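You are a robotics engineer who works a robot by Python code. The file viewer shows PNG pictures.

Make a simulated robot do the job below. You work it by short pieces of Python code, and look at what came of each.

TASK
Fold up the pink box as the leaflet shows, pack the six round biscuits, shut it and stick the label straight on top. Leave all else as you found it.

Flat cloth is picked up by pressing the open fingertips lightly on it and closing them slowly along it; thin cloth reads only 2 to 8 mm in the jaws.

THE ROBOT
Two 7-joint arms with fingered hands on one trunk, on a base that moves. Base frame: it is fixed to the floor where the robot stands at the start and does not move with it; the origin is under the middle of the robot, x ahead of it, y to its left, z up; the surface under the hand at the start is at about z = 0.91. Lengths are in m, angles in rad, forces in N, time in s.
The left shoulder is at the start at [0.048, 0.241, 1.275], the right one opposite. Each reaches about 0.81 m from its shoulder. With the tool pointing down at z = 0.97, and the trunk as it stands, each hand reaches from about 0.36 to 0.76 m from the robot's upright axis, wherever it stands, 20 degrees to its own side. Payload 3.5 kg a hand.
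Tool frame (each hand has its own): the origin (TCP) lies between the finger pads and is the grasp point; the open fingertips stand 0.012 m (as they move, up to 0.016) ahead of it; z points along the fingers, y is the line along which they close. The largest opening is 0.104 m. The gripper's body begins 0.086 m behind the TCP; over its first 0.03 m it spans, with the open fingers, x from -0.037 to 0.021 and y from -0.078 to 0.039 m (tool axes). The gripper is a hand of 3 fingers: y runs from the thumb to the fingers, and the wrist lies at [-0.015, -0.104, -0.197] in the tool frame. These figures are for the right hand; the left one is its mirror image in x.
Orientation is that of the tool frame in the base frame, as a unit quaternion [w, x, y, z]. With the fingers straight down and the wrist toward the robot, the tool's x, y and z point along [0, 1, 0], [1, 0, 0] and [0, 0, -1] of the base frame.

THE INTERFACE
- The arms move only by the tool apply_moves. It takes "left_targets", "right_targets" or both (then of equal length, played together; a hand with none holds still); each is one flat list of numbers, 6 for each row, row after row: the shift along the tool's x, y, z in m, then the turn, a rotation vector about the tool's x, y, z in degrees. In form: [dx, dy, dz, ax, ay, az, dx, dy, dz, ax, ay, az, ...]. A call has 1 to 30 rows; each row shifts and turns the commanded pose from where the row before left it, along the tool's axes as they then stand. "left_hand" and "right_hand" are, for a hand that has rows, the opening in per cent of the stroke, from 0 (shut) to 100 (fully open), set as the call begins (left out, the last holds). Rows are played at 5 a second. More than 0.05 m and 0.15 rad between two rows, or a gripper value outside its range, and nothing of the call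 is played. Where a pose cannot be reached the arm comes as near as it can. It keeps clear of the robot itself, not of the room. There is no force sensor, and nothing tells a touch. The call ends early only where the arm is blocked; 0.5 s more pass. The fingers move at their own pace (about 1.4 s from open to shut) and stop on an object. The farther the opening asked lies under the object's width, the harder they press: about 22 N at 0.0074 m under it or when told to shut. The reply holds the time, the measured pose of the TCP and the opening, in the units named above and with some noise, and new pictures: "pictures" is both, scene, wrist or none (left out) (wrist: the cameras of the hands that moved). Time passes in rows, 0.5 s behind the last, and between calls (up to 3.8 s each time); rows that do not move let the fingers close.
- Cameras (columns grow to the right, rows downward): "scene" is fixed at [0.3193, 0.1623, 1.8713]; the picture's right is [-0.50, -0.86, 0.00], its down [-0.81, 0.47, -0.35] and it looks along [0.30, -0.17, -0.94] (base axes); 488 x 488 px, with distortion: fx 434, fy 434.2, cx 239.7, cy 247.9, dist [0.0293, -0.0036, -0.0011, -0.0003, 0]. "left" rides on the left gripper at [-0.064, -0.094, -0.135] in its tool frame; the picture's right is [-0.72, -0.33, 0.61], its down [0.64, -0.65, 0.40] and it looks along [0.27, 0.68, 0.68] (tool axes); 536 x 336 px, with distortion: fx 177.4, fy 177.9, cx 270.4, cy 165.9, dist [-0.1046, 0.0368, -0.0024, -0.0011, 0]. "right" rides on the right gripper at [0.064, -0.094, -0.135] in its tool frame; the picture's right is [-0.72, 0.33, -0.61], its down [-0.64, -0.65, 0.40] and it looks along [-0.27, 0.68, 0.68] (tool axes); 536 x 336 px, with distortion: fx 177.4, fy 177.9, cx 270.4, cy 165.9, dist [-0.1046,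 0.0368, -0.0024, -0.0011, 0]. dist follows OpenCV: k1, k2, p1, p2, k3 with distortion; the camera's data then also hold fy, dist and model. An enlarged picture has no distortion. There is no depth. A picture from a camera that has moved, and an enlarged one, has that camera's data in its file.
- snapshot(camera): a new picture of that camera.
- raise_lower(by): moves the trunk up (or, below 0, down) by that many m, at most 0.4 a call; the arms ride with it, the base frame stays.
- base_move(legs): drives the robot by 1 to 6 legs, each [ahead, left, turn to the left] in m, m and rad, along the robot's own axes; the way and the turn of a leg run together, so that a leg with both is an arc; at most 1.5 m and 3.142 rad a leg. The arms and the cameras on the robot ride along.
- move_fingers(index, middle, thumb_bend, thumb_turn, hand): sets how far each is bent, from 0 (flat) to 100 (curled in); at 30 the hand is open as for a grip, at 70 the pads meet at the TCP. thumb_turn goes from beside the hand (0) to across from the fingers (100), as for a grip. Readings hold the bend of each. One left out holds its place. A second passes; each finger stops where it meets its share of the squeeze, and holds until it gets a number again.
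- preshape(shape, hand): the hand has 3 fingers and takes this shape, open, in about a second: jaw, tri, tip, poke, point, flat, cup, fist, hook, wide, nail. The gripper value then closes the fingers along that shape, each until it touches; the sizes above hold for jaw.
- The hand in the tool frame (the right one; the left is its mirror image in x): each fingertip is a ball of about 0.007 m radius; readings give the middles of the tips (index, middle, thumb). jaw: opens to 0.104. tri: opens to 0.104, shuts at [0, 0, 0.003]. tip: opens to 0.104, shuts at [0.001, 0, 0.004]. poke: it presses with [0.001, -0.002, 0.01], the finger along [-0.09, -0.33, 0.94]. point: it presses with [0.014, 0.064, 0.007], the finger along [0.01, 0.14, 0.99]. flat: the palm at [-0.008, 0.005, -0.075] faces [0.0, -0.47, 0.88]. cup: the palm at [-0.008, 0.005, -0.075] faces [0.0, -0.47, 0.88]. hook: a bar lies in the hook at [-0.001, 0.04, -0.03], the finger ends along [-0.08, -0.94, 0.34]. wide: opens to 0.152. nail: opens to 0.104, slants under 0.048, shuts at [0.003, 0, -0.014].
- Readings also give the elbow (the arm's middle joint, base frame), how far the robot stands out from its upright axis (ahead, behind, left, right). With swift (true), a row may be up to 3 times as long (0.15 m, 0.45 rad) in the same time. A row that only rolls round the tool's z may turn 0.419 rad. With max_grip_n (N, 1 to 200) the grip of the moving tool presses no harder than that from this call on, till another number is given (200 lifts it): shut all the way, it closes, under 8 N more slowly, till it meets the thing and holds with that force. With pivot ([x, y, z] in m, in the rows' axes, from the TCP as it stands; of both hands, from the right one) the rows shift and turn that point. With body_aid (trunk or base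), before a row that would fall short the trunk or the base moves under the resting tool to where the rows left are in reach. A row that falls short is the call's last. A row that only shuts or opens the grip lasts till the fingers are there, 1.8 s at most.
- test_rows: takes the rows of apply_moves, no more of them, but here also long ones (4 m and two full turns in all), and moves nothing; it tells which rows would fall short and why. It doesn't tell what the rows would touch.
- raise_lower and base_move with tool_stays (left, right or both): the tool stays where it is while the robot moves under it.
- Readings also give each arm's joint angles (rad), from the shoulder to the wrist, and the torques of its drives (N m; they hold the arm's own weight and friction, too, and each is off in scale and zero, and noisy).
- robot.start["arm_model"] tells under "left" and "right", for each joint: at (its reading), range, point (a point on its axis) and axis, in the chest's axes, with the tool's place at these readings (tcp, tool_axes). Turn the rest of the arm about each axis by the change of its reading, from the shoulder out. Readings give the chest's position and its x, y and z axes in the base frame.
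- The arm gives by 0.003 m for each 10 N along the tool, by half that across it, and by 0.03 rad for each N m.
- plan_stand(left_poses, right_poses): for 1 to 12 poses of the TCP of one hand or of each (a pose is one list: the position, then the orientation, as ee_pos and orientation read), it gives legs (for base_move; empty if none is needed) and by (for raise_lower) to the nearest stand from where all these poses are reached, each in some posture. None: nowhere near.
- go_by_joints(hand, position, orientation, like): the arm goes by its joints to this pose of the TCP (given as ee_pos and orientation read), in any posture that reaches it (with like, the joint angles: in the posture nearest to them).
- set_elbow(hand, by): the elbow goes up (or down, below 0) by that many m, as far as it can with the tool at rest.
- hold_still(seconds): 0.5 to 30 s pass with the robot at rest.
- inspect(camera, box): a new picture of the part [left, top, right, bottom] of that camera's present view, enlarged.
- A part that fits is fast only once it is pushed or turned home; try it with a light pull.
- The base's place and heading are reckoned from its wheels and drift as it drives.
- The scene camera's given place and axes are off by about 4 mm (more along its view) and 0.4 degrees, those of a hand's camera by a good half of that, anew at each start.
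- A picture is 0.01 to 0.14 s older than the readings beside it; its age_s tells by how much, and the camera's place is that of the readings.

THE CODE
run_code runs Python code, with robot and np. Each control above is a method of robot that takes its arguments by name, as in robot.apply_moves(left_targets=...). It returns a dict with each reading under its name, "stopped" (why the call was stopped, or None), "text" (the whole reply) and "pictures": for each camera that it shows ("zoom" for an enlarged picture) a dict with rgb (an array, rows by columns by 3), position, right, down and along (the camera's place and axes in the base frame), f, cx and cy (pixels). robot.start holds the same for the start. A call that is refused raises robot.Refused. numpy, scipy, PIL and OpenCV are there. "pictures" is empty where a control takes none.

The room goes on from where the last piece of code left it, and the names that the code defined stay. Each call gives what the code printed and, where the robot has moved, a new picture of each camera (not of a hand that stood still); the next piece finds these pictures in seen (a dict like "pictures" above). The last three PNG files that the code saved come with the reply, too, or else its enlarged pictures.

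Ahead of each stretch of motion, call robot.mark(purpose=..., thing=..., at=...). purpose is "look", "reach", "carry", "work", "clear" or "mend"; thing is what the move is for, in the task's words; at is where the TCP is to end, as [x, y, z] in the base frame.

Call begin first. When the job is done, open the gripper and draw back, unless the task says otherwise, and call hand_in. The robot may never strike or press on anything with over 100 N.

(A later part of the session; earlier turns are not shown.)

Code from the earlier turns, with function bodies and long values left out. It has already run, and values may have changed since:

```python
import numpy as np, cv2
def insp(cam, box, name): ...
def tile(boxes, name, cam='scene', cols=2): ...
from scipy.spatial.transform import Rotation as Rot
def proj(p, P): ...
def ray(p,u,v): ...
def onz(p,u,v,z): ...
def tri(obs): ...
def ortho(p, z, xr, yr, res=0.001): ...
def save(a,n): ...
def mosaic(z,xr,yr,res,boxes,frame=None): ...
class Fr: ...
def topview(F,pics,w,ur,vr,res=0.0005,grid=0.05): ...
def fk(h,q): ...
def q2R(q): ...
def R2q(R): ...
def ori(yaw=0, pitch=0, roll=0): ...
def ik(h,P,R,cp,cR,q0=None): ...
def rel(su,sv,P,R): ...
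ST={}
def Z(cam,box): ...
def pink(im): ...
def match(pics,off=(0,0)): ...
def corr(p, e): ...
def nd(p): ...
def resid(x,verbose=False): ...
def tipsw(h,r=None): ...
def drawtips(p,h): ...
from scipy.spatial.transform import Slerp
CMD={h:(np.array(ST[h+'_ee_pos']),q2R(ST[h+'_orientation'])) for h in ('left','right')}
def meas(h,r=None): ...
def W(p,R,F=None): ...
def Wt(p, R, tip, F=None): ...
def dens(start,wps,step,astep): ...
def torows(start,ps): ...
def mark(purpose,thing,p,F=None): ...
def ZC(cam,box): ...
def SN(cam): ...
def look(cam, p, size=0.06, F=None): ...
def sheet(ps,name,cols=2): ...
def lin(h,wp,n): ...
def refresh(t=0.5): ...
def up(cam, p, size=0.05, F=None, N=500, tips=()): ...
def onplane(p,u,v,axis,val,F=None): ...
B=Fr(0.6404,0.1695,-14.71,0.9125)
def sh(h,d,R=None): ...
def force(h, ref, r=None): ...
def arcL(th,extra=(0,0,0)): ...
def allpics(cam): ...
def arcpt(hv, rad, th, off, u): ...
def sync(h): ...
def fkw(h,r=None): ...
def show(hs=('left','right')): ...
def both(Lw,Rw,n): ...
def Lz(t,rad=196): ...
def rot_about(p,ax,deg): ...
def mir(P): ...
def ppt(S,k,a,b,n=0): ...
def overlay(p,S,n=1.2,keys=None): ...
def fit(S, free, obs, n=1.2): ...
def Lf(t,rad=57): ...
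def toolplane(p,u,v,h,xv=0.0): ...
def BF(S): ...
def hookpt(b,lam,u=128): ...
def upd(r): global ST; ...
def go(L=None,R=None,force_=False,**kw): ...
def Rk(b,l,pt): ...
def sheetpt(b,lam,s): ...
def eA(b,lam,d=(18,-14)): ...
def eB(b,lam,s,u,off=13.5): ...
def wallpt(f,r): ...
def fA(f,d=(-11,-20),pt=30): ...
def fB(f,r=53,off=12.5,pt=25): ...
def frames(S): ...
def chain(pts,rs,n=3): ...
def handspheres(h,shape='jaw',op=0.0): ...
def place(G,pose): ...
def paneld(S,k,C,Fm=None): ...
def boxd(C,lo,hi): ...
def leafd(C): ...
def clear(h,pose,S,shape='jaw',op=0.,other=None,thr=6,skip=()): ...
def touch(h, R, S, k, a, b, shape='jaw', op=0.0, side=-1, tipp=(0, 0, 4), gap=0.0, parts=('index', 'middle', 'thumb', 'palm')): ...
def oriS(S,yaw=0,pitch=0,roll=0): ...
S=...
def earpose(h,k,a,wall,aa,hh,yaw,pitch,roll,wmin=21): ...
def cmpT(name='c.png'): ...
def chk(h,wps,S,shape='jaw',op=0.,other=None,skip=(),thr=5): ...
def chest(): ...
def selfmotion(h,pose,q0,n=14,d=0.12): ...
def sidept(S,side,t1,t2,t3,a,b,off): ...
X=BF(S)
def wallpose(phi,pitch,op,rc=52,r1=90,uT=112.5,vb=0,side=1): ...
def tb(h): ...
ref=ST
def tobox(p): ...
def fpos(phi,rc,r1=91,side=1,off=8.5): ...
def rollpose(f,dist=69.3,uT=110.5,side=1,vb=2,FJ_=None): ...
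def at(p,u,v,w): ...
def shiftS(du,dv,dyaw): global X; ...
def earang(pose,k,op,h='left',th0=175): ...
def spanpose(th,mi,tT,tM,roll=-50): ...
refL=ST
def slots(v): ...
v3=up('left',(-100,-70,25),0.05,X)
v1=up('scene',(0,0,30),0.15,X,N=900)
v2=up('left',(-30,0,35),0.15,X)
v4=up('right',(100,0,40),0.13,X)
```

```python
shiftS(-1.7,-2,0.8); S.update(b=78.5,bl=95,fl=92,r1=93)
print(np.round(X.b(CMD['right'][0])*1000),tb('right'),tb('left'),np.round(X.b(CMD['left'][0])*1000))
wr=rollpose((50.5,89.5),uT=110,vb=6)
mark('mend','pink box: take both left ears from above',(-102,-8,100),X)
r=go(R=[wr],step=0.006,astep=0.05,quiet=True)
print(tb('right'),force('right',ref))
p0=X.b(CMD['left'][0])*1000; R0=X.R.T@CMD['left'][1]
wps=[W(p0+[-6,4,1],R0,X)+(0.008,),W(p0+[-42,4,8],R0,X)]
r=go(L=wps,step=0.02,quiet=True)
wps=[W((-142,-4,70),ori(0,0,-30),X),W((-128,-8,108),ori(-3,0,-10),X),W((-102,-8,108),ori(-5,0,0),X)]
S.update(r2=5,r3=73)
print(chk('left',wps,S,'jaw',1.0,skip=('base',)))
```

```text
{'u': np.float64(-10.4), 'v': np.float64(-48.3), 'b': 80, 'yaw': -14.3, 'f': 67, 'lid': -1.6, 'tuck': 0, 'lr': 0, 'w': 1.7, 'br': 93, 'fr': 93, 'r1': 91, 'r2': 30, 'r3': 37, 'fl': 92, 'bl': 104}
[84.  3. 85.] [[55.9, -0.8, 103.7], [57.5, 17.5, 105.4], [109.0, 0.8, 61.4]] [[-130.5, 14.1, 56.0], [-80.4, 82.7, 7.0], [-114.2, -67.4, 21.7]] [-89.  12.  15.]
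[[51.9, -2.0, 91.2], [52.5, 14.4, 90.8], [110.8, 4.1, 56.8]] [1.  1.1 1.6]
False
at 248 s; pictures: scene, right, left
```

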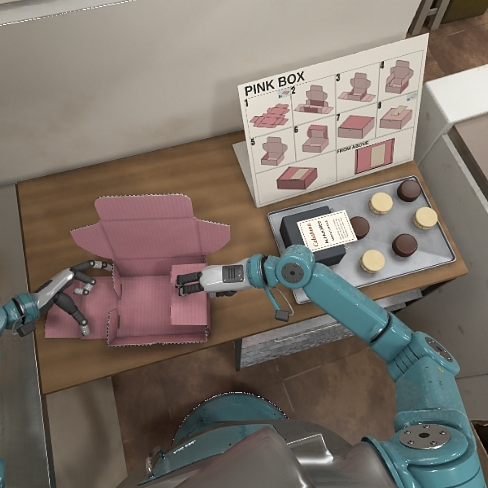

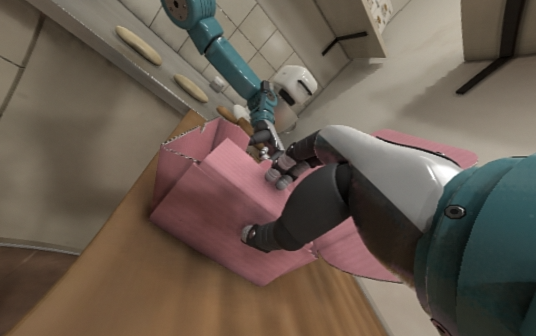

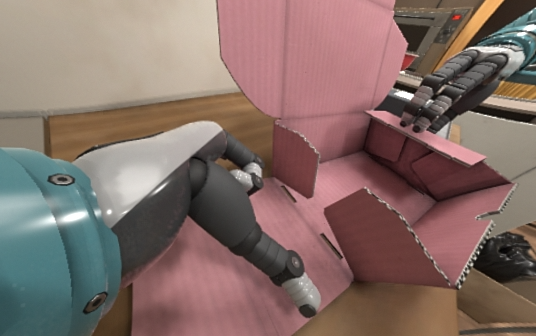

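```python
wps=[W((-143,-8,55),ori(0,0,-38),X),W((-130,-8,104),ori(-3,0,-14),X),W((-96,-8,104),ori(-5.3,0,0),X)]
r=go(L=wps,lh=66,step=0.012,astep=0.09)
print(ST['left_bend'],ST['left_fingertips'],tb('left'),ST['left_shape'])
v1=up('scene',(-100,-10,75),0.11,X); v2=up('left',(-100,-10,75),0.11,X)
v3=up('left',(-100,-60,78),0.04,X); v4=up('left',(-100,50,78),0.05,X)
sheet([slots(v1),slots(v2),slots(v3),slots(v4)],'a.png',2)
```

```text
left cmd [-105.4  -32.3  104. ] tcp [-104.3  -32.9  104.7] fk [-105.6  -32.   105.1] rot [0.1 0.1 0.3] w 0.0973 [31.0, 32.0, 34.0, 97.0] 
   tips [[-79.3, 19.8, 101.5], [-94.9, 25.4, 101.3], [-123.6, -87.4, 102.9]] 
   q [0.586, 0.637, -0.726, 2.133, 0.524, -1.459, 0.604] elb [-362. -286.  205.]
[31.0, 32.0, 34.0, 97.0] [[-0.0061, 0.0579, 0.0032], [0.0104, 0.0581, 0.0035], [0.0002, -0.0579, 0.0017]] [[-83.6, 48.9, 101.5], [-100.0, 50.6, 101.3], [-100.1, -65.9, 102.9]] wide
at 251 s; pictures: scene, left, a.png
```

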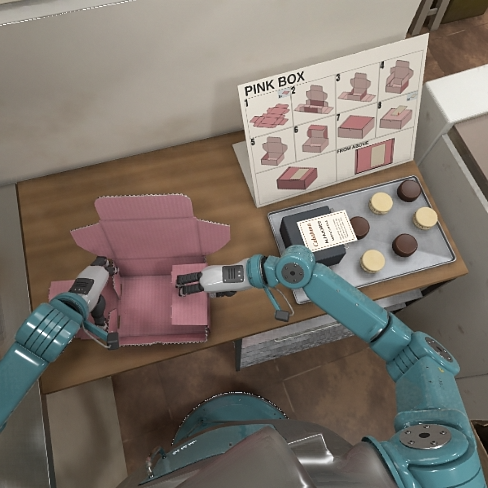

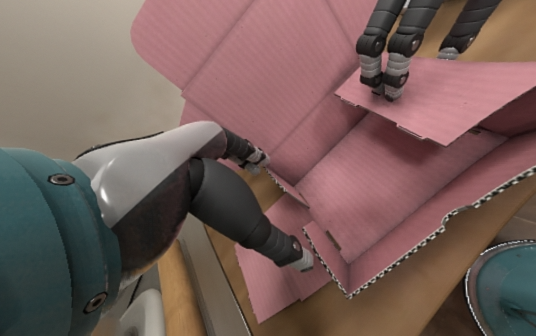

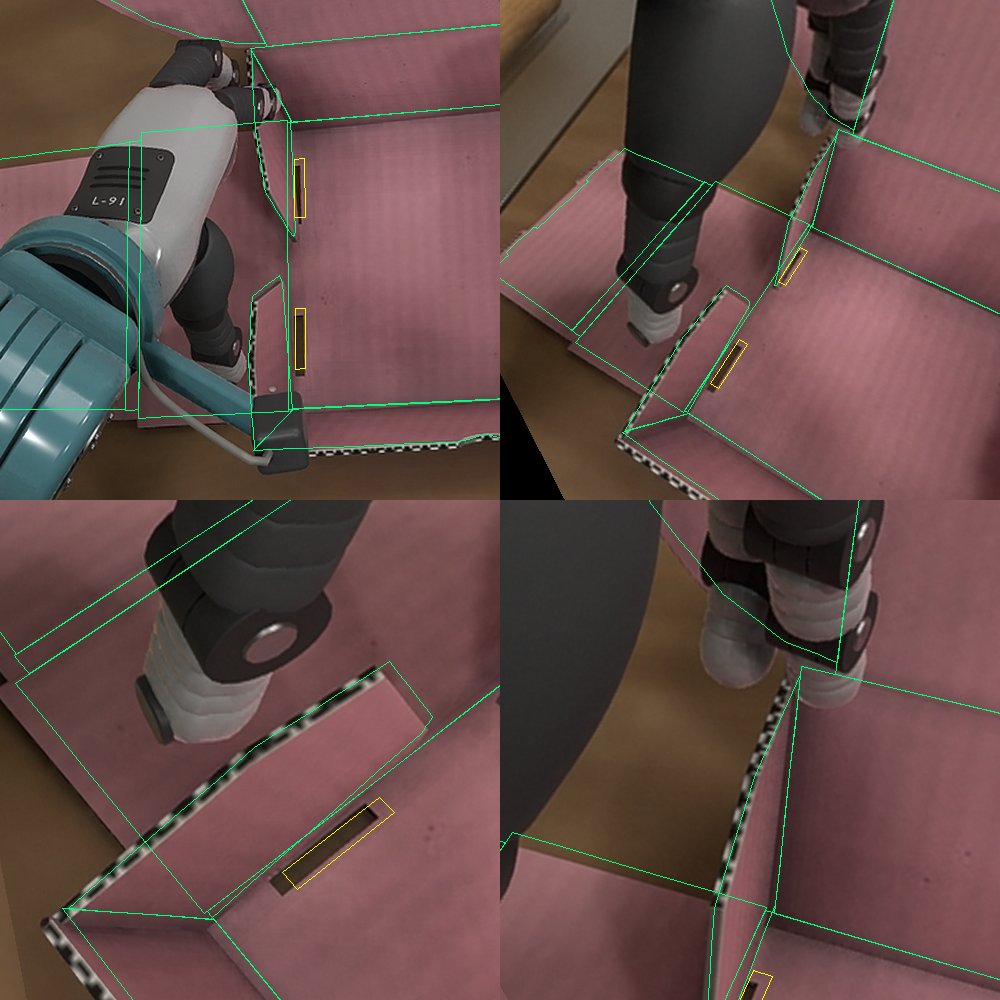

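```python
shiftS(0,-2,0.3)
refL=ST
mark('work','pink box: hold front and back walls upright',(-96,0,72),X)
wl=W((-95.8,-6.5,82),ori(-5.8,0,0),X)
r=go(L=[wl],step=0.005,quiet=True)
print(tb('left'),force('left',refL))
r=go(R=[rollpose((56.5,103.5),uT=110.5,vb=6)],step=0.01,quiet=True)
print(tb('left'),force('left',refL),tb('right'))
v1=up('scene',(-100,-10,75),0.11,X); v2=up('left',(-100,-10,75),0.11,X)
v3=up('left',(-100,-60,78),0.04,X); v4=up('left',(-100,50,78),0.05,X)
sheet([slots(v1),slots(v2),v3,v4],'a.png',2)
```

```text
{'u': np.float64(-10.9), 'v': np.float64(-50.2), 'b': 78.5, 'yaw': -14.0, 'f': 67, 'lid': -1.6, 'tuck': 0, 'lr': 0, 'w': 1.7, 'br': 93, 'fr': 93, 'r1': 93, 'r2': 5, 'r3': 73, 'fl': 92, 'bl': 95}
[[-83.4, 51.4, 81.7], [-99.8, 53.4, 81.4], [-101.7, -64.6, 82.4]] [-0.4  1.   4.7]
[[-83.5, 48.7, 80.4], [-99.9, 53.6, 81.3], [-102.6, -60.6, 81.4]] [-0.1  1.6  4.6] [[58.0, -4.2, 103.4], [58.2, 12.3, 103.7], [112.6, 0.8, 59.7]]
at 254 s; pictures: scene, right, left, a.png
```

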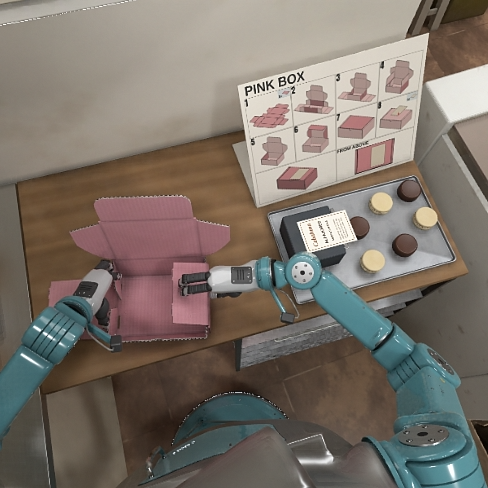

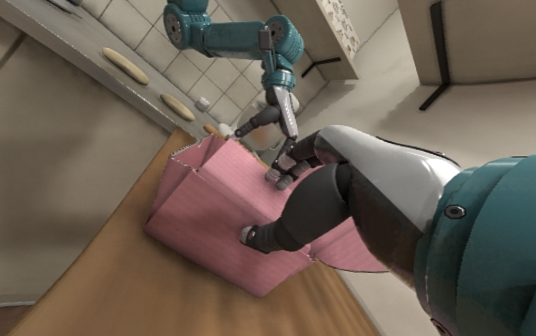

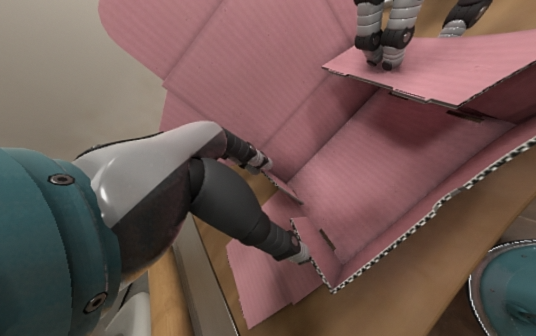

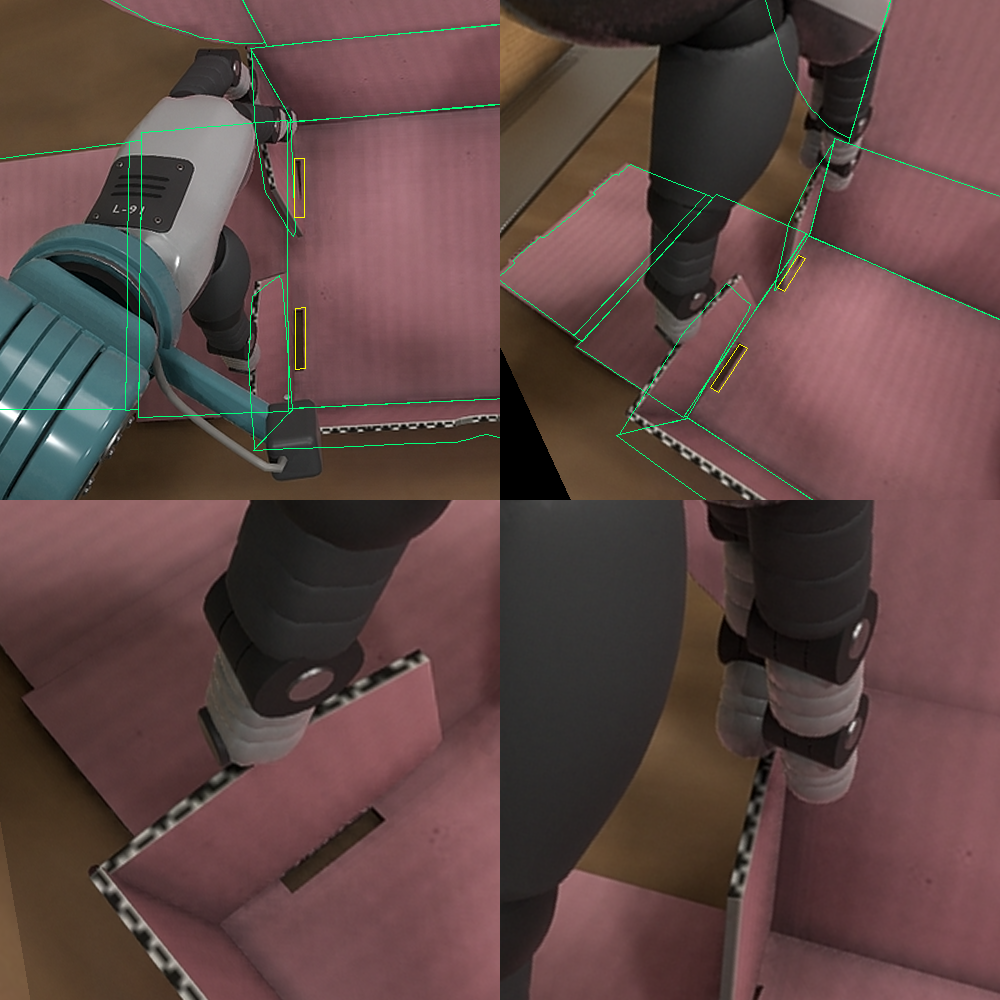

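```python
v1=up('scene',(-97,45,75),0.04,X,tips=('left',)); v2=up('left',(-97,50,75),0.03,X,tips=('left',)); v3=up('right',(-97,50,75),0.06,X,tips=('left',))
S.update(f=74,bl=99)
sheet([v1,v2,v3,overlay(v1,S,0),overlay(v2,S,0),overlay(v3,S,0)],'a.png',3)
```

```text
at 254 s; pictures: a.png
```

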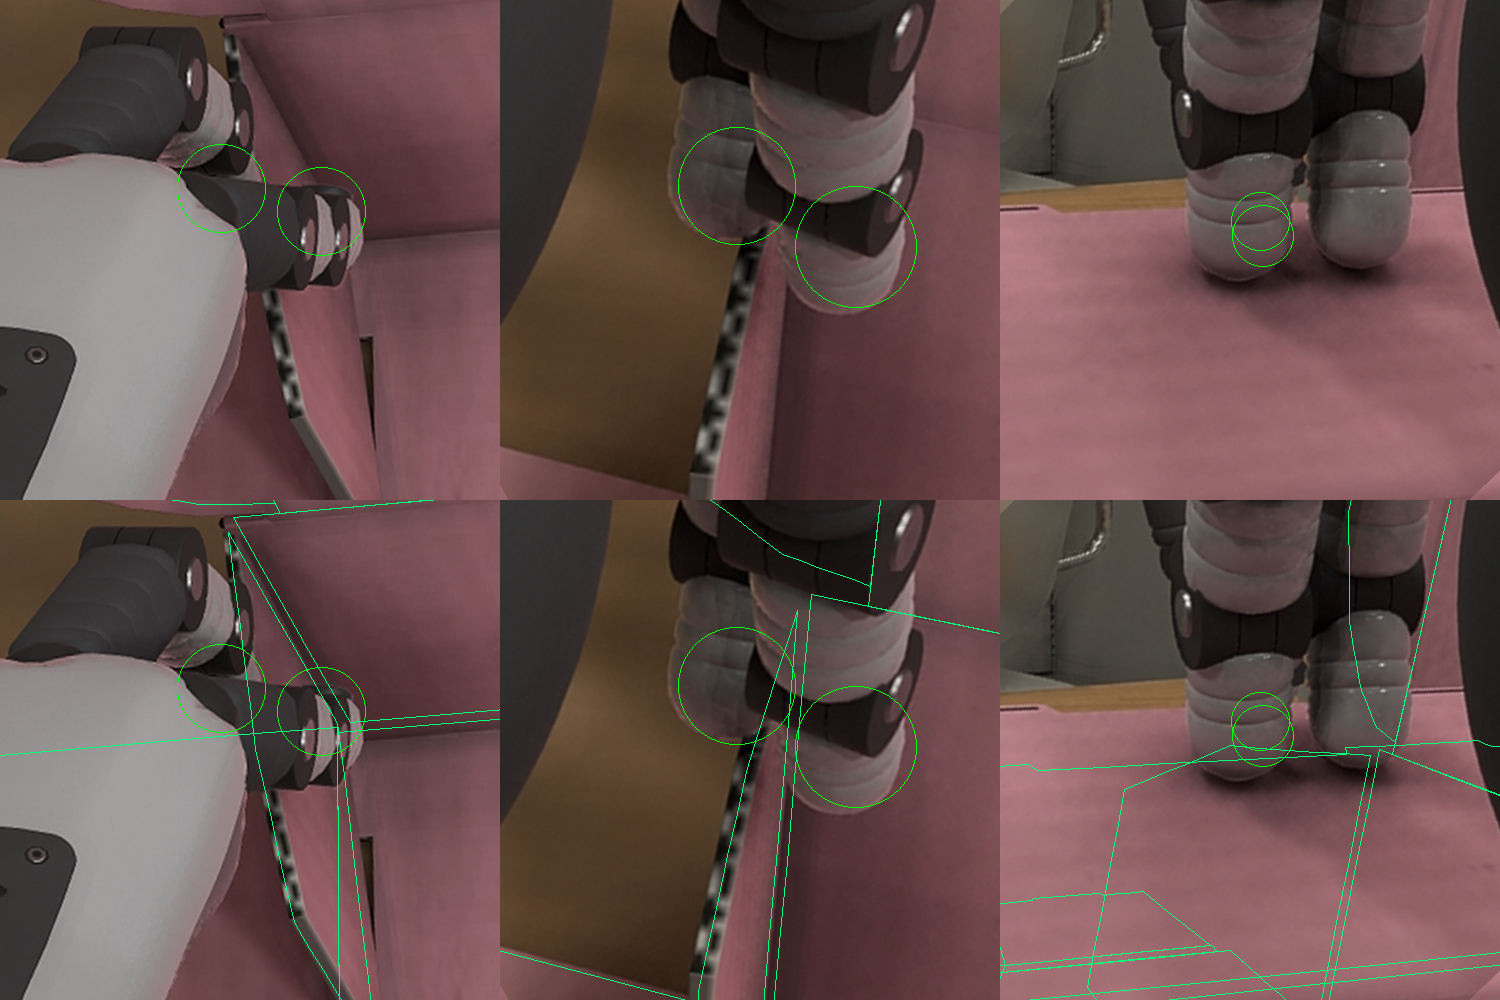

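```python
Tl=np.array(ST['left_fingertips'])*1000; print(Tl)
tth=np.array([0,-57,2.]); pth=X.b(CMD['left'][0]+CMD['left'][1]@tth/1000)*1000; print(pth)
wps=[Wt(pth,ori(-6,1.8,0),tth,X),Wt(pth,ori(-8,1.8,0),tth,X),Wt(pth-[0,0,1],ori(-8,-1,0),tth,X)]
for w_ in wps: print(np.round(X.b(w_[0]+w_[1]@Tl[1]/1000)*1000,1))
r=go(L=wps,step=0.003,astep=0.03,quiet=True)
print(tb('left'),force('left',refL))
v1=up('scene',(-97,45,75),0.04,X,tips=('left',)); v2=up('left',(-97,50,75),0.03,X,tips=('left',)); v3=up('left',(-100,-60,78),0.03,X,tips=('left',))
sheet([v1,v2,v3,overlay(v1,S,0),overlay(v2,S,0),overlay(v3,S,0)],'a.png',3)
```

```text
[[ -6.4  54.9   4.4]
 [ 10.4  58.1   3.5]
 [  0.9 -55.8   2.4]]
[-101.5602  -63.2082   80.    ]
[-99.9  52.3  82.1]
[-95.8  52.2  82.1]
[-95.8  52.2  75.5]
[[-78.1, 49.0, 80.8], [-95.0, 52.5, 80.9], [-100.2, -64.8, 82.4]] [0.6 2.2 5.5]
at 255 s; pictures: scene, a.png
```

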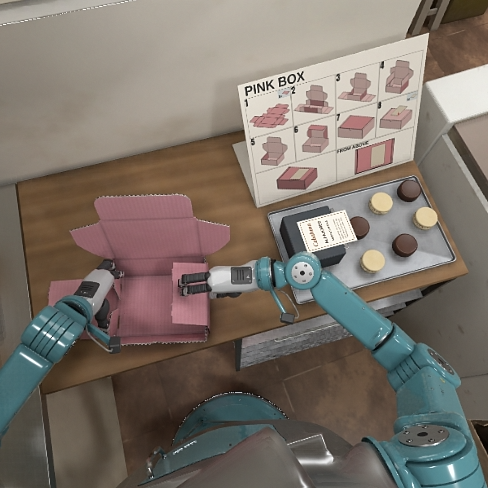

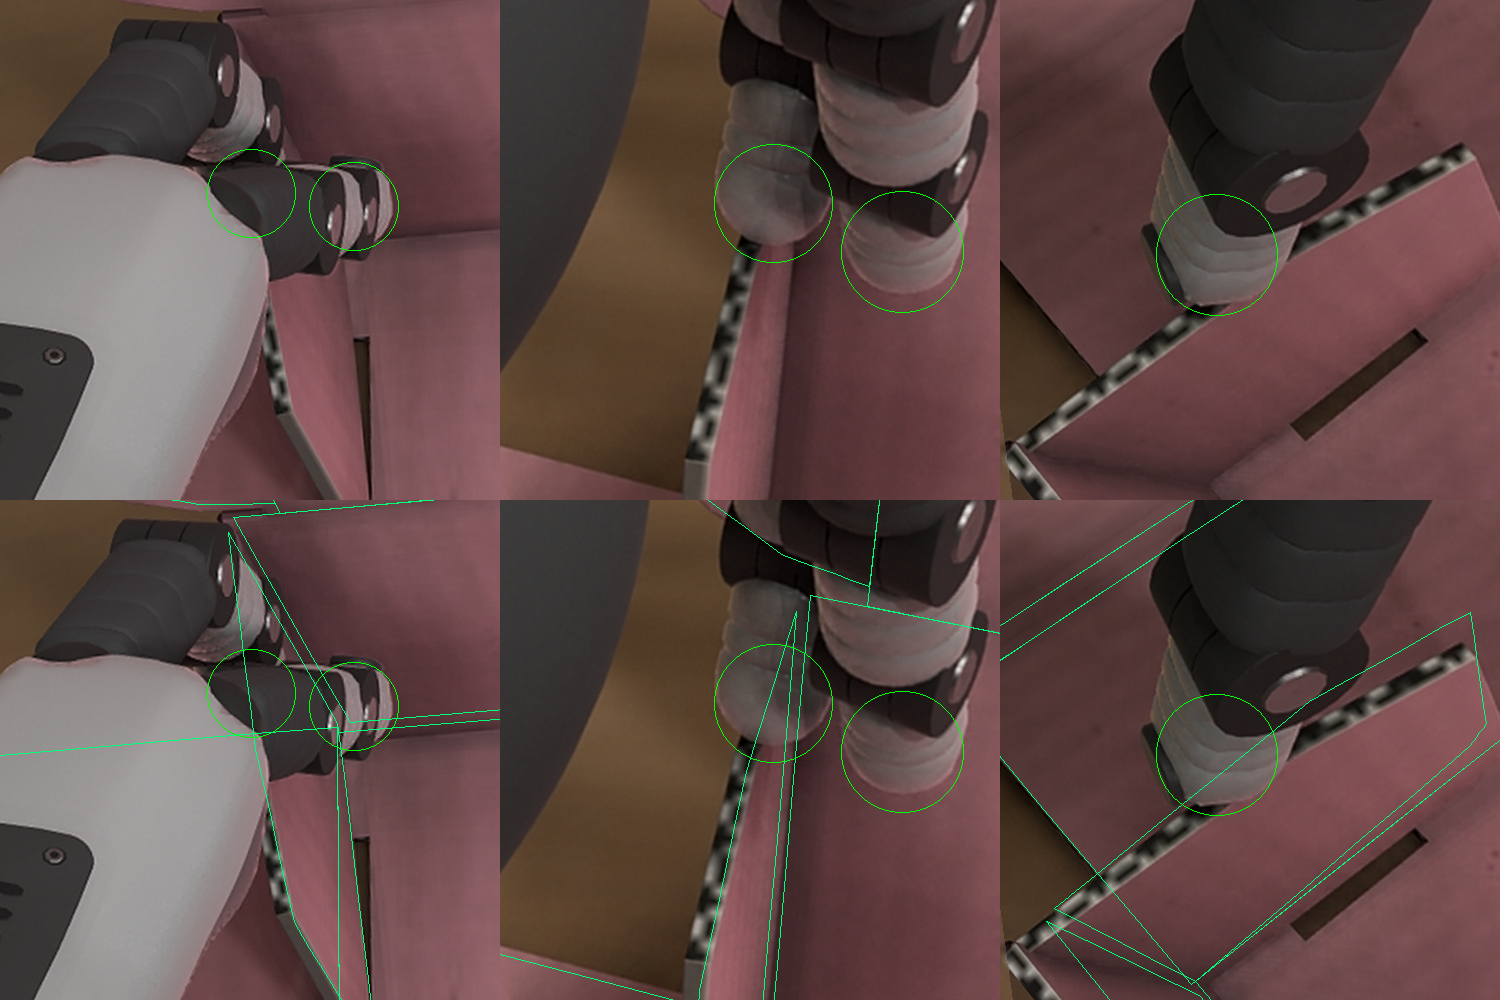

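```python
def rows_between(a,b,n):
    sl=Slerp([0,1],Rot.from_matrix([a[1],b[1]]))
    return [(a[0]+(b[0]-a[0])*i/n,sl(i/n).as_matrix()) for i in range(1,n+1)]
wa=Wt((-100,-47,74),ori(-9.5,-0.7,0),(0,-45,3.3),X); wb=Wt((-100,-34,70.5),ori(-12,0,0),(0,-34,3.7),X)
print(np.round(X.b(CMD['left'][0])*1000,1),np.round(X.b(wa[0])*1000,1),np.round(X.b(wb[0])*1000,1))
r=go(L=rows_between(CMD['left'],wa,5)+rows_between(wa,wb,6),lh=35.5,quiet=True)
print(ST['left_grip_width'],tb('left'),force('left',refL))
S.update(f=90,b=90,fl=94,bl=98,r2=32,r3=35,r1=91)
v1=up('scene',(0,0,50),0.15,X); v2=up('left',(-20,0,40),0.15,X); v3=up('left',(-100,0,70),0.06,X,tips=('left',)); v4=up('right',(100,0,40),0.13,X)
sheet([slots(v1),slots(v2),v3,slots(v4)],'a.png',2)
```

```text
[-93.6  -6.7  80. ] [-92.6  -2.6  76.7] [-92.9  -0.7  74.2]
0.0551 [[-79.2, 30.8, 71.4], [-94.4, 36.7, 72.2], [-99.8, -34.0, 72.0]] [-0.4  0.6  2. ]
at 258 s; pictures: scene, left, a.png
```

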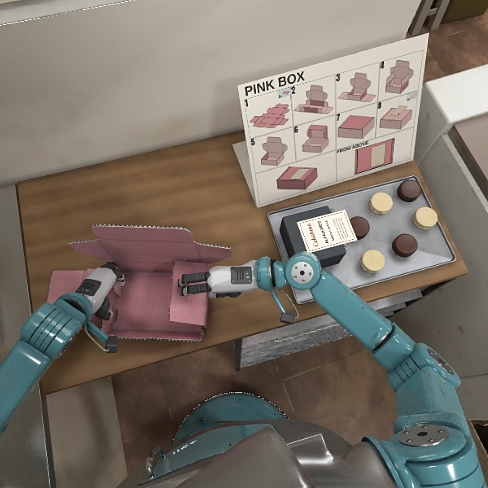

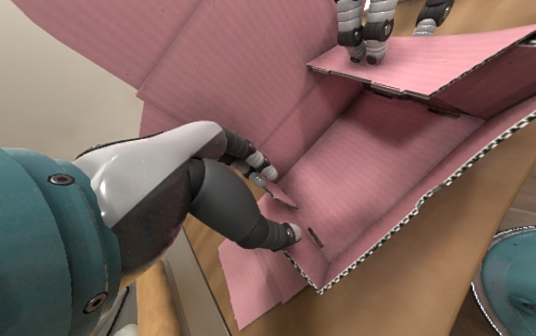

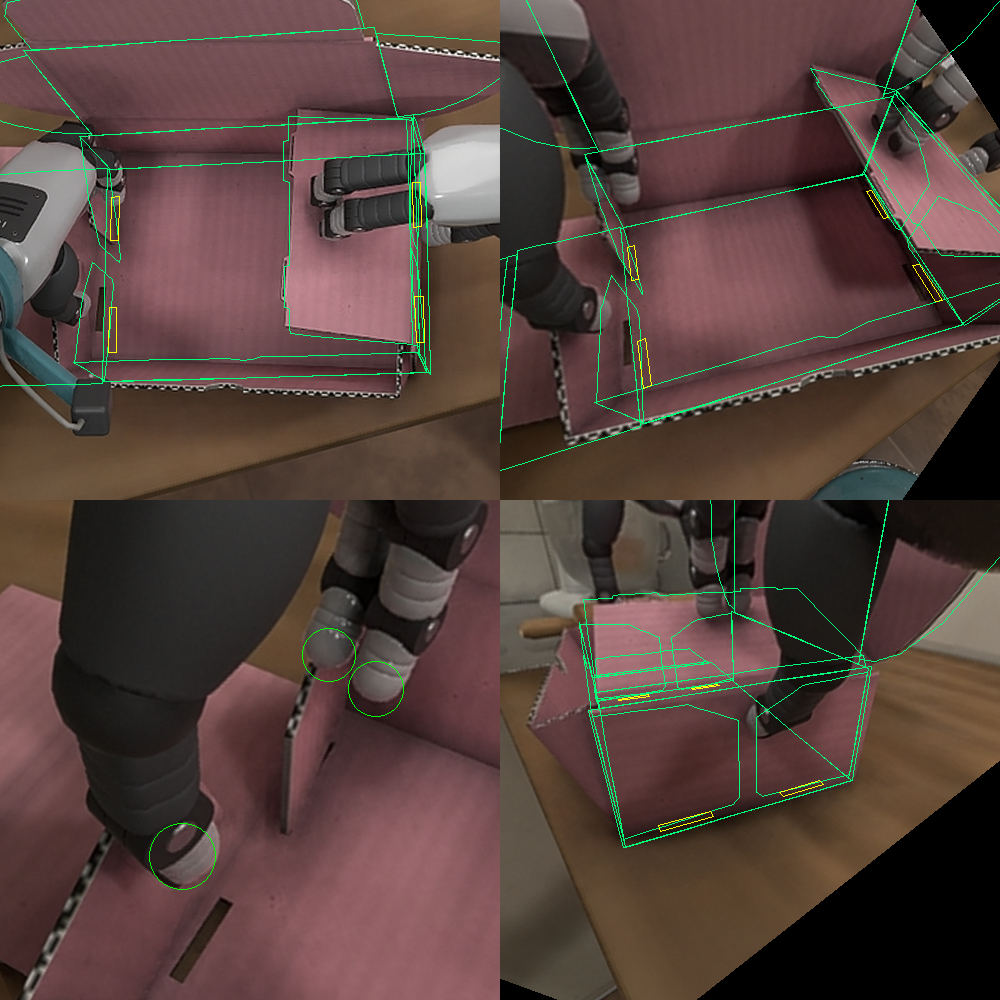

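```python
shiftS(-5,7,-1.3); S.update(f=68,b=90,fl=90,bl=106,r1=87,r2=32,r3=35)
v1=up('scene',(0,0,30),0.15,X,N=900); 
save(slots(v1),'a.png')
v2=up('left',(-30,0,35),0.15,X); v4=up('right',(100,0,40),0.13,X)
sheet([slots(v2),slots(v4)],'b.png',2)
print(tb('left'),tb('right'))
```

```text
{'u': np.float64(-14.1), 'v': np.float64(-42.2), 'b': 90, 'yaw': -15.3, 'f': 90, 'lid': -1.6, 'tuck': 0, 'lr': 0, 'w': 1.7, 'br': 93, 'fr': 93, 'r1': 91, 'r2': 32, 'r3': 35, 'fl': 94, 'bl': 98}
[[-74.7, 22.1, 71.4], [-90.0, 27.6, 72.2], [-93.8, -43.2, 72.0]] [[62.6, -9.2, 104.0], [61.2, 6.9, 103.1], [116.4, -2.0, 61.0]]
at 258 s; pictures: a.png, b.png
```

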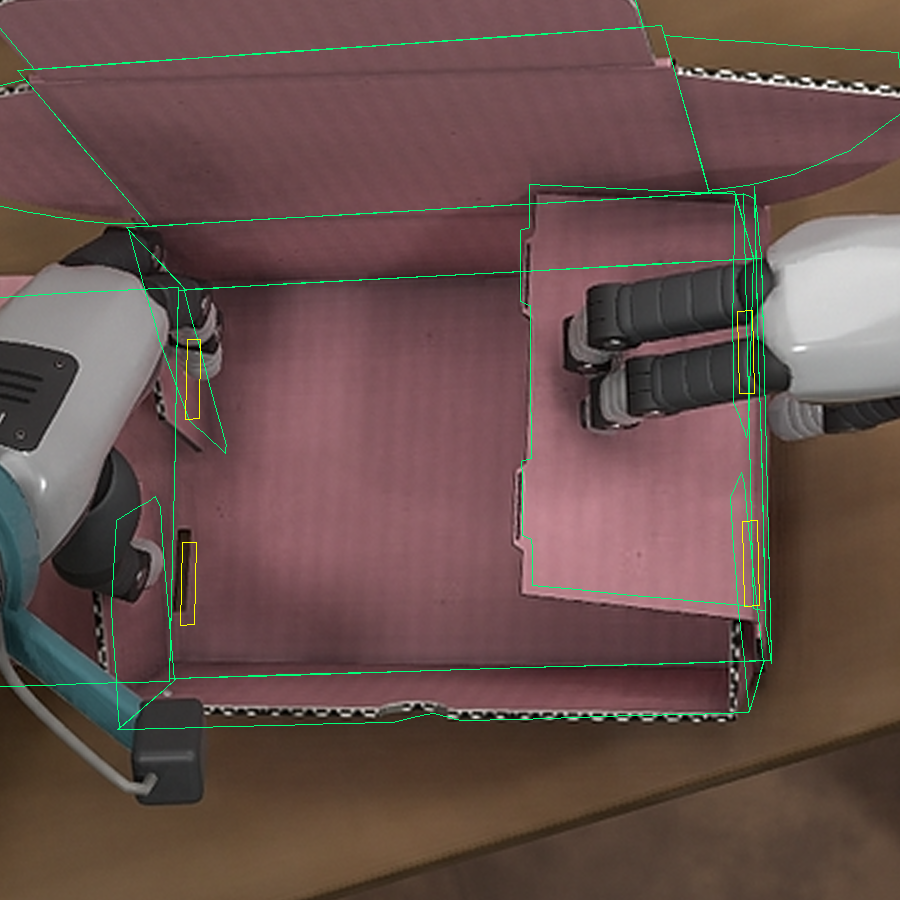

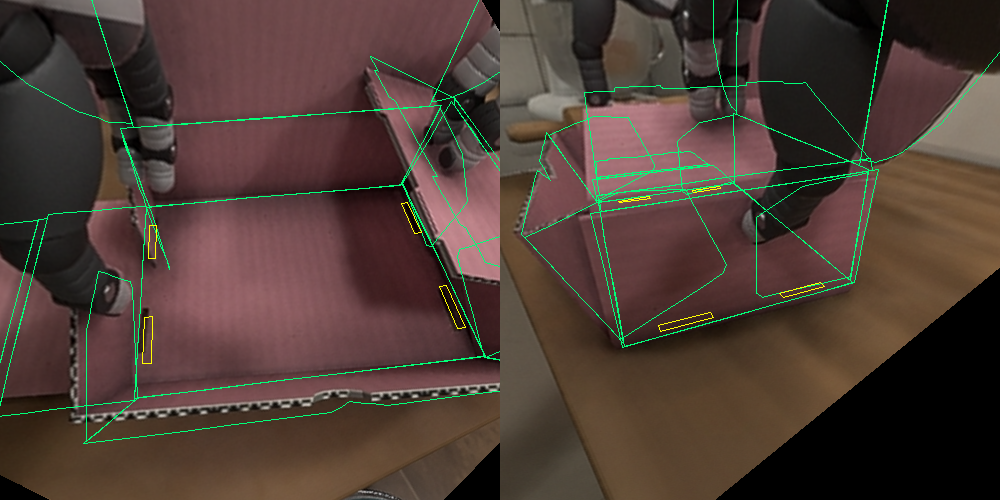

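```python
shiftS(-1,1,-2); S.update(b=80,bl=97,fl=88)
tm=np.array([11,77.,-8]); 
pA=Wt((-97,47,92),ori(0,5,0),tm,X)
p0=X.b(CMD['left'][0])*1000; R0=X.R.T@CMD['left'][1]
print(np.round(p0),np.round(X.b(pA[0])*1000))
mark('mend','pink box: thumb outside the front wall, finger on the back ear',B.b(pA[0])*1000)
r=go(L=[W(p0+[1,0,20],R0,X)],step=0.012,quiet=True)
mid=(pA[0]+np.array([0,0,0.014]),pA[1])
r=go(L=rows_between(CMD['left'],mid,7)+rows_between(mid,pA,4),lh=92,quiet=True)
print(ST['left_grip_width'],ST['left_fingertips'],tb('left'),tb('right'))
v1=up('scene',(0,0,50),0.15,X); v2=up('left',(-20,0,40),0.15,X); v3=up('left',(-97,50,75),0.04,X,tips=('left',)); v4=up('scene',(-97,45,75),0.04,X,tips=('left',))
sheet([slots(v1),slots(v2),overlay(v3,S,0),overlay(v4,S,0)],'a.png',2)
```

```text
{'u': np.float64(-14.8), 'v': np.float64(-41.0), 'b': 90, 'yaw': -17.3, 'f': 68, 'lid': -1.6, 'tuck': 0, 'lr': 0, 'w': 1.7, 'br': 93, 'fr': 93, 'r1': 87, 'r2': 32, 'r3': 35, 'fl': 90, 'bl': 106}
[-86. -14.  74.] [-86. -29.  77.]
0.1401 [[-0.0058, 0.0769, -0.0092], [0.011, 0.0768, -0.0084], [-0.0003, -0.0778, -0.0086]] [[-79.2, 47.8, 93.8], [-96.0, 47.8, 93.0], [-84.8, -106.2, 79.4]] [[63.8, -7.7, 103.8], [62.0, 8.4, 102.9], [117.4, 1.3, 60.7]]
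at 262 s; pictures: scene, left, a.png
```

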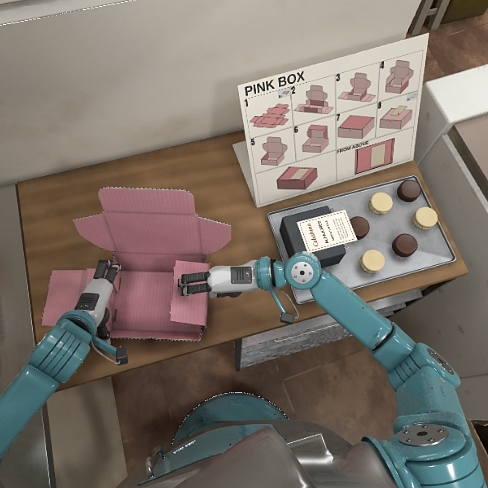

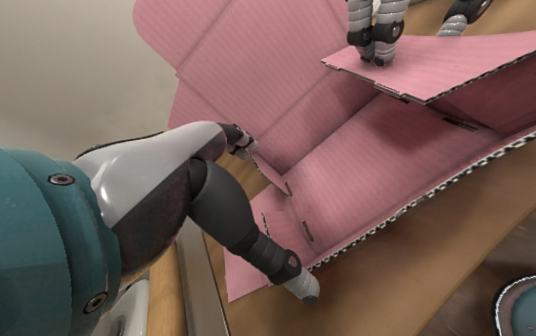

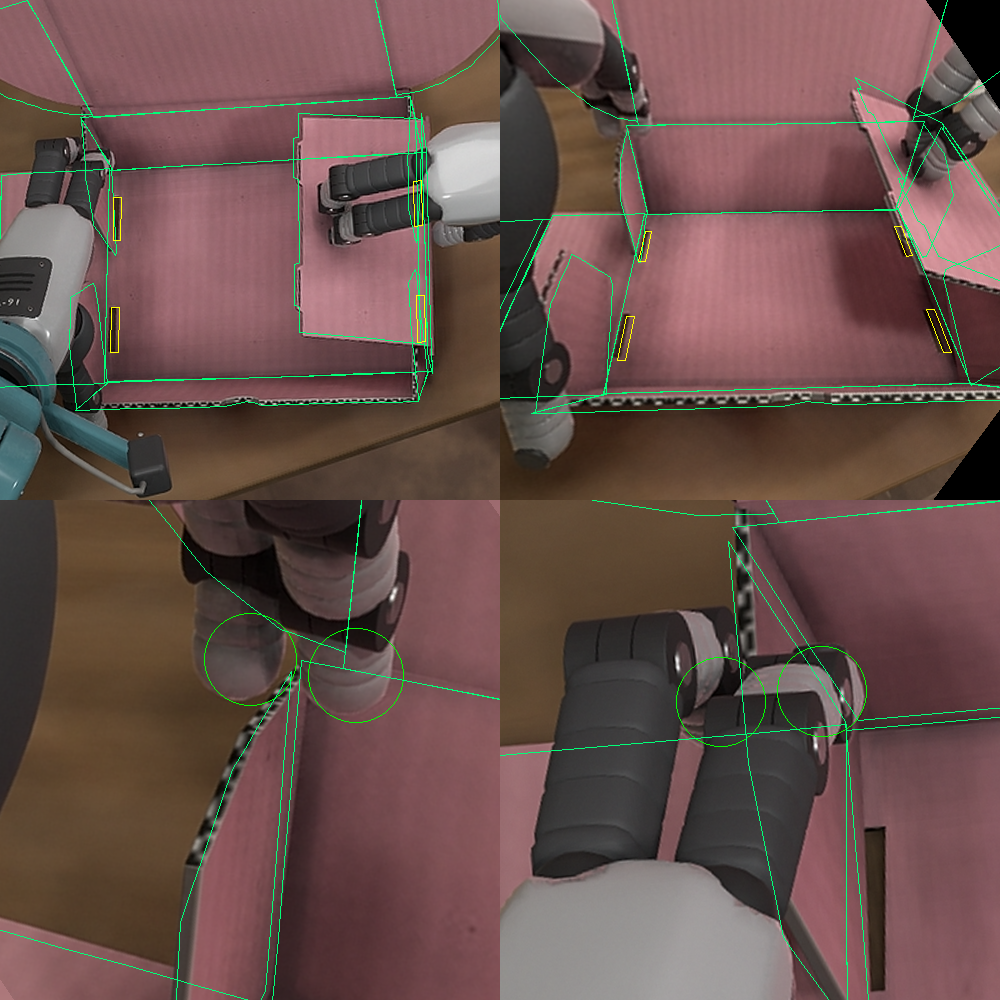

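```python
S.update(b=77,f=70,fl=80,bl=96.5)
refL=ST
pA=Wt((-96.5,51,77.5),ori(0,5,0),tm,X)
mark('work','pink box: hold front and back walls upright',(-86,-22,67),X)
r=go(L=[pA],step=0.005,quiet=True)
print(tb('left'),force('left',refL))
pB=Wt((-96.5,35,69),ori(0,5,0),(10.7,57,3.3),X)
pM=((pA[0]+pB[0])/2-np.array([0,0,0.001]),pA[1])
r=go(L=rows_between(pA,pM,5)+rows_between(pM,pB,4),lh=65,quiet=True)
print(ST['left_grip_width'],ST['left_fingertips'],tb('left'),force('left',refL),tb('right'))
S.update(b=90,f=90)
v1=up('scene',(0,0,50),0.15,X); v2=up('left',(-20,0,40),0.15,X); v3=up('left',(-97,35,70),0.04,X,tips=('left',)); v4=up('right',(100,0,40),0.13,X)
sheet([slots(v1),slots(v2),v3,slots(v4)],'a.png',2)
```

```text
[[-78.2, 51.8, 81.3], [-94.3, 52.9, 81.1], [-84.0, -101.9, 67.5]] [-0.3  0.2  4.8]
0.0919 [[-0.0061, 0.0538, 0.004], [0.0111, 0.054, 0.004], [0.0001, -0.0553, 0.002]] [[-78.6, 32.1, 67.5], [-95.8, 32.3, 67.6], [-84.9, -76.8, 60.0]] [-0.   0.6 -0.1] [[63.9, -7.6, 104.1], [61.5, 9.1, 105.2], [117.4, 1.3, 61.0]]
at 265 s; pictures: scene, left, a.png
```

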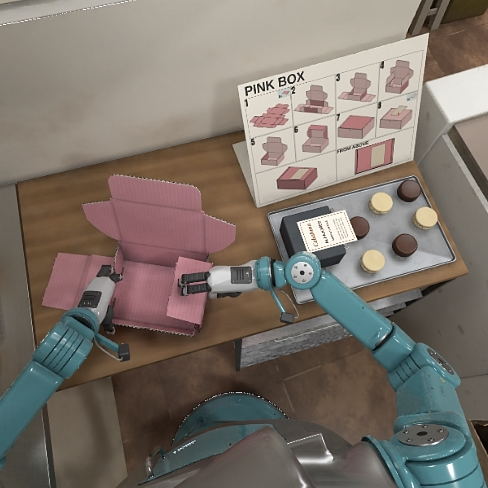

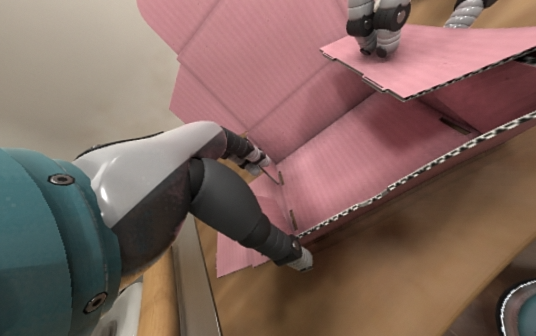

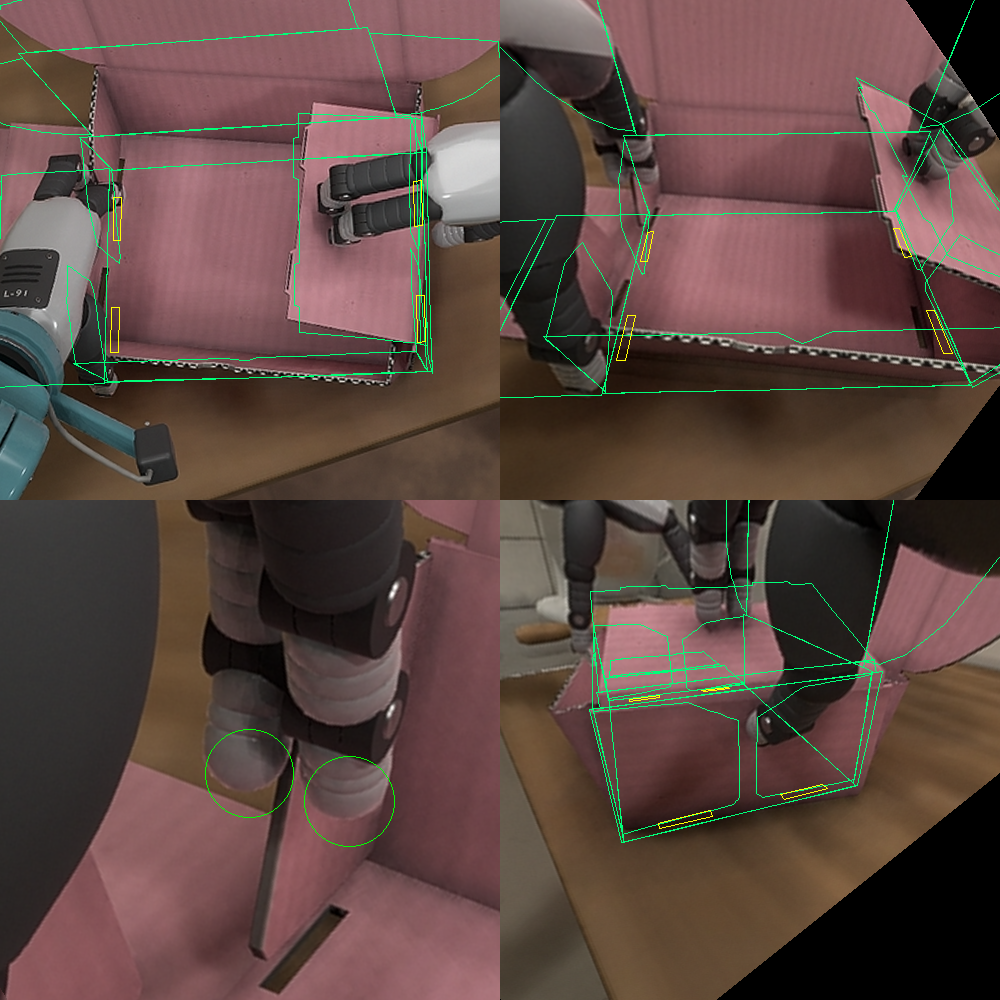

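```python
shiftS(0,12,-6); S.update(f=72,b=71,fl=85,bl=95,r1=87,r2=32,r3=35)
v1=up('scene',(0,0,30),0.15,X,N=900); 
save(slots(v1),'a.png')
v2=up('left',(-10,0,35),0.15,X); v4=up('right',(100,0,40),0.13,X)
sheet([slots(v2),slots(v4)],'b.png',2)
print(tb('left'),tb('right'))
```

```text
{'u': np.float64(-11.2), 'v': np.float64(-29.5), 'b': 90, 'yaw': -23.3, 'f': 90, 'lid': -1.6, 'tuck': 0, 'lr': 0, 'w': 1.7, 'br': 93, 'fr': 93, 'r1': 87, 'r2': 32, 'r3': 35, 'fl': 80, 'bl': 96.5}
[[-80.3, 11.7, 67.5], [-97.5, 10.1, 67.6], [-75.2, -97.2, 60.0]] [[65.6, -12.9, 104.1], [61.5, 3.5, 105.2], [117.9, 1.6, 61.0]]
at 265 s; pictures: a.png, b.png
```

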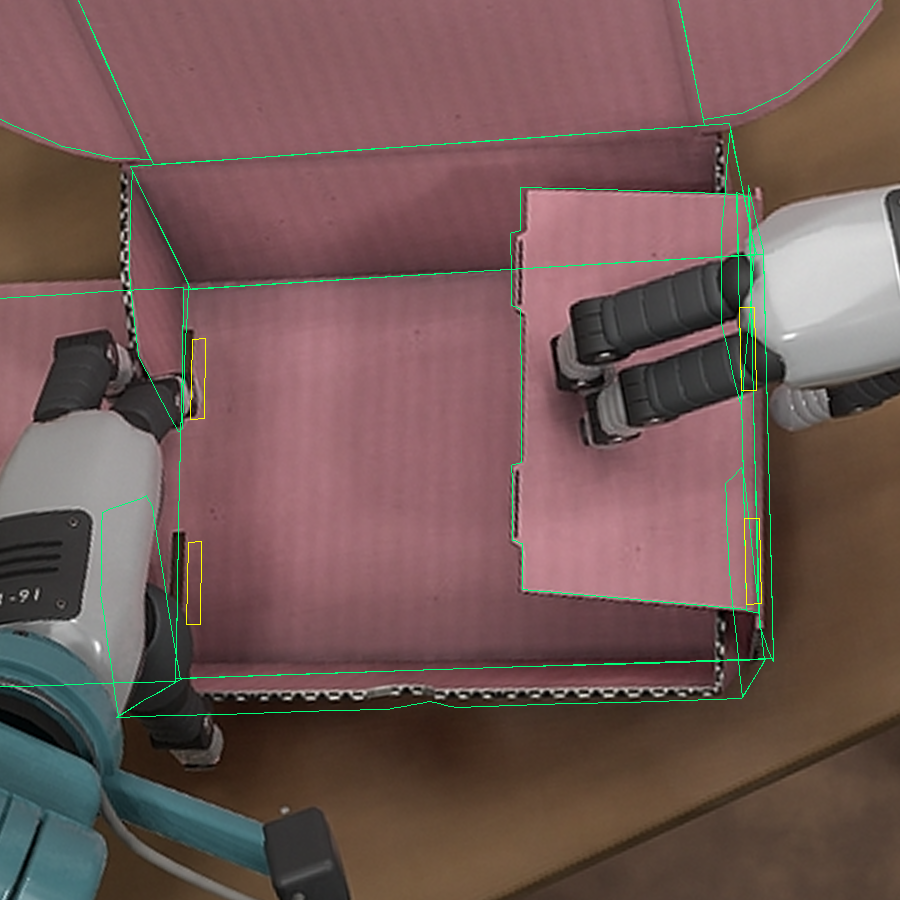

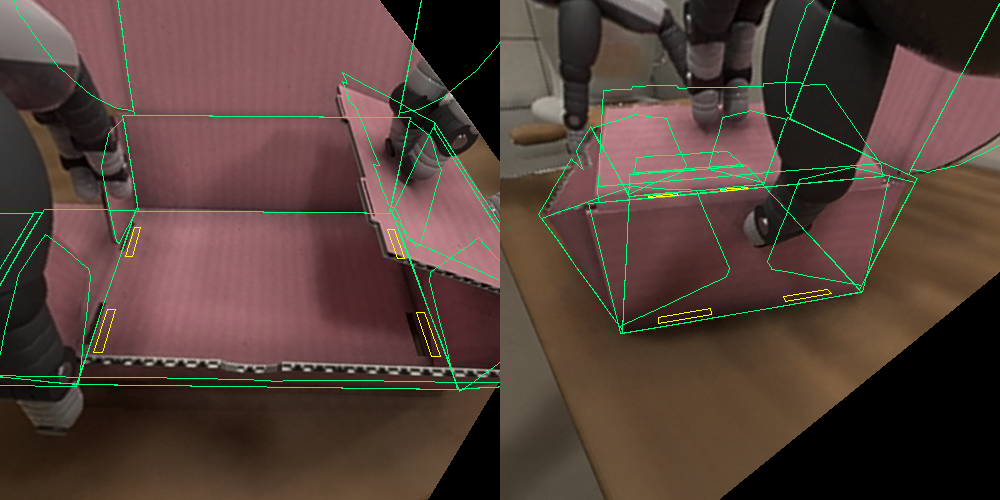

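```python
shiftS(-5,1.5,-1.3); S.update(f=73,b=73,r1=83,r2=33,r3=36)
print(tb('left'),tb('right'))
tT=np.array([0,-83,-14.5]); tM=np.array([11,106.3,-20.])
pH=spanpose((-87,-101,86),(-132,78,46),tT,tM,roll=-45)
print(np.round(X.b(pH[0])*1000), np.round(X.b(pH[0]+pH[1]@np.array([-6,81,-13])/1000)*1000), np.round(X.b(pH[0]+pH[1]@np.array([-6,25,4])/1000)*1000))
p0=X.b(CMD['left'][0])*1000; R0=X.R.T@CMD['left'][1]
w1=W(p0+[-2,-4,24],R0,X)
sl=Slerp([0,1],Rot.from_matrix([w1[1],pH[1]]))
w2=((w1[0]+pH[0])/2+X.dw([-0.012,0,0.016]),sl(0.6).as_matrix())
for w_ in (w1,w2,pH): print(np.round(X.b(w_[0])*1000),clear('left',w_,S,'jaw',1.0,skip=('base',)))
```

```text
{'u': np.float64(-15.2), 'v': np.float64(-26.1), 'b': 71, 'yaw': -24.6, 'f': 72, 'lid': -1.6, 'tuck': 0, 'lr': 0, 'w': 1.7, 'br': 93, 'fr': 93, 'r1': 87, 'r2': 32, 'r3': 35, 'fl': 85, 'bl': 95}
[[-75.5, 8.4, 67.5], [-92.6, 6.5, 67.6], [-67.9, -100.3, 60.0]] [[70.9, -12.8, 104.1], [66.5, 3.4, 105.2], [122.9, 2.9, 61.0]]
[-91. -21.  60.] [-111.   58.   58.] [-89.   4.  56.]
[-78. -50.  91.] []
[-97. -36.  92.] []
[-91. -21.  60.] ['index-bl -7', 'middle-bl -0', 'thumb-f 4', 'thumb-fl 5']
at 265 s; pictures: none, as the robot has not moved
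```

```python
pU=(pH[0]+X.dw([-0.010,-0.002,0.030]),pH[1])
mark('mend','pink box: hook both walls with the left hand',B.b(pH[0])*1000)
r=go(L=[w1+(0.012,)],quiet=True)
r=go(L=[pU],lh=100,step=0.01,astep=0.075,quiet=True)
print(ST['left_fingertips'])
r=upd(robot.move_fingers(index=100,middle=0,hand='left'))
print(ST['left_bend'],ST['left_fingertips'],tb('left'))
v1=up('scene',(0,0,50),0.15,X); v2=up('left',(-20,0,40),0.15,X)
sheet([slots(v1),slots(v2)],'a.png',2)
```

```text
[[-0.0069, 0.0813, -0.0151], [0.0111, 0.0825, -0.0124], [-0.0003, -0.0824, -0.0142]]
[45.0, 12.0, 0.0, 100.0] [[-0.0127, 0.0401, 0.0005], [0.0098, 0.0902, -0.0088], [-0.0003, -0.0828, -0.0149]] [[-98.9, 18.9, 92.1], [-129.7, 61.5, 73.7], [-96.2, -102.9, 117.4]]
at 271 s; pictures: scene, left, a.png
```

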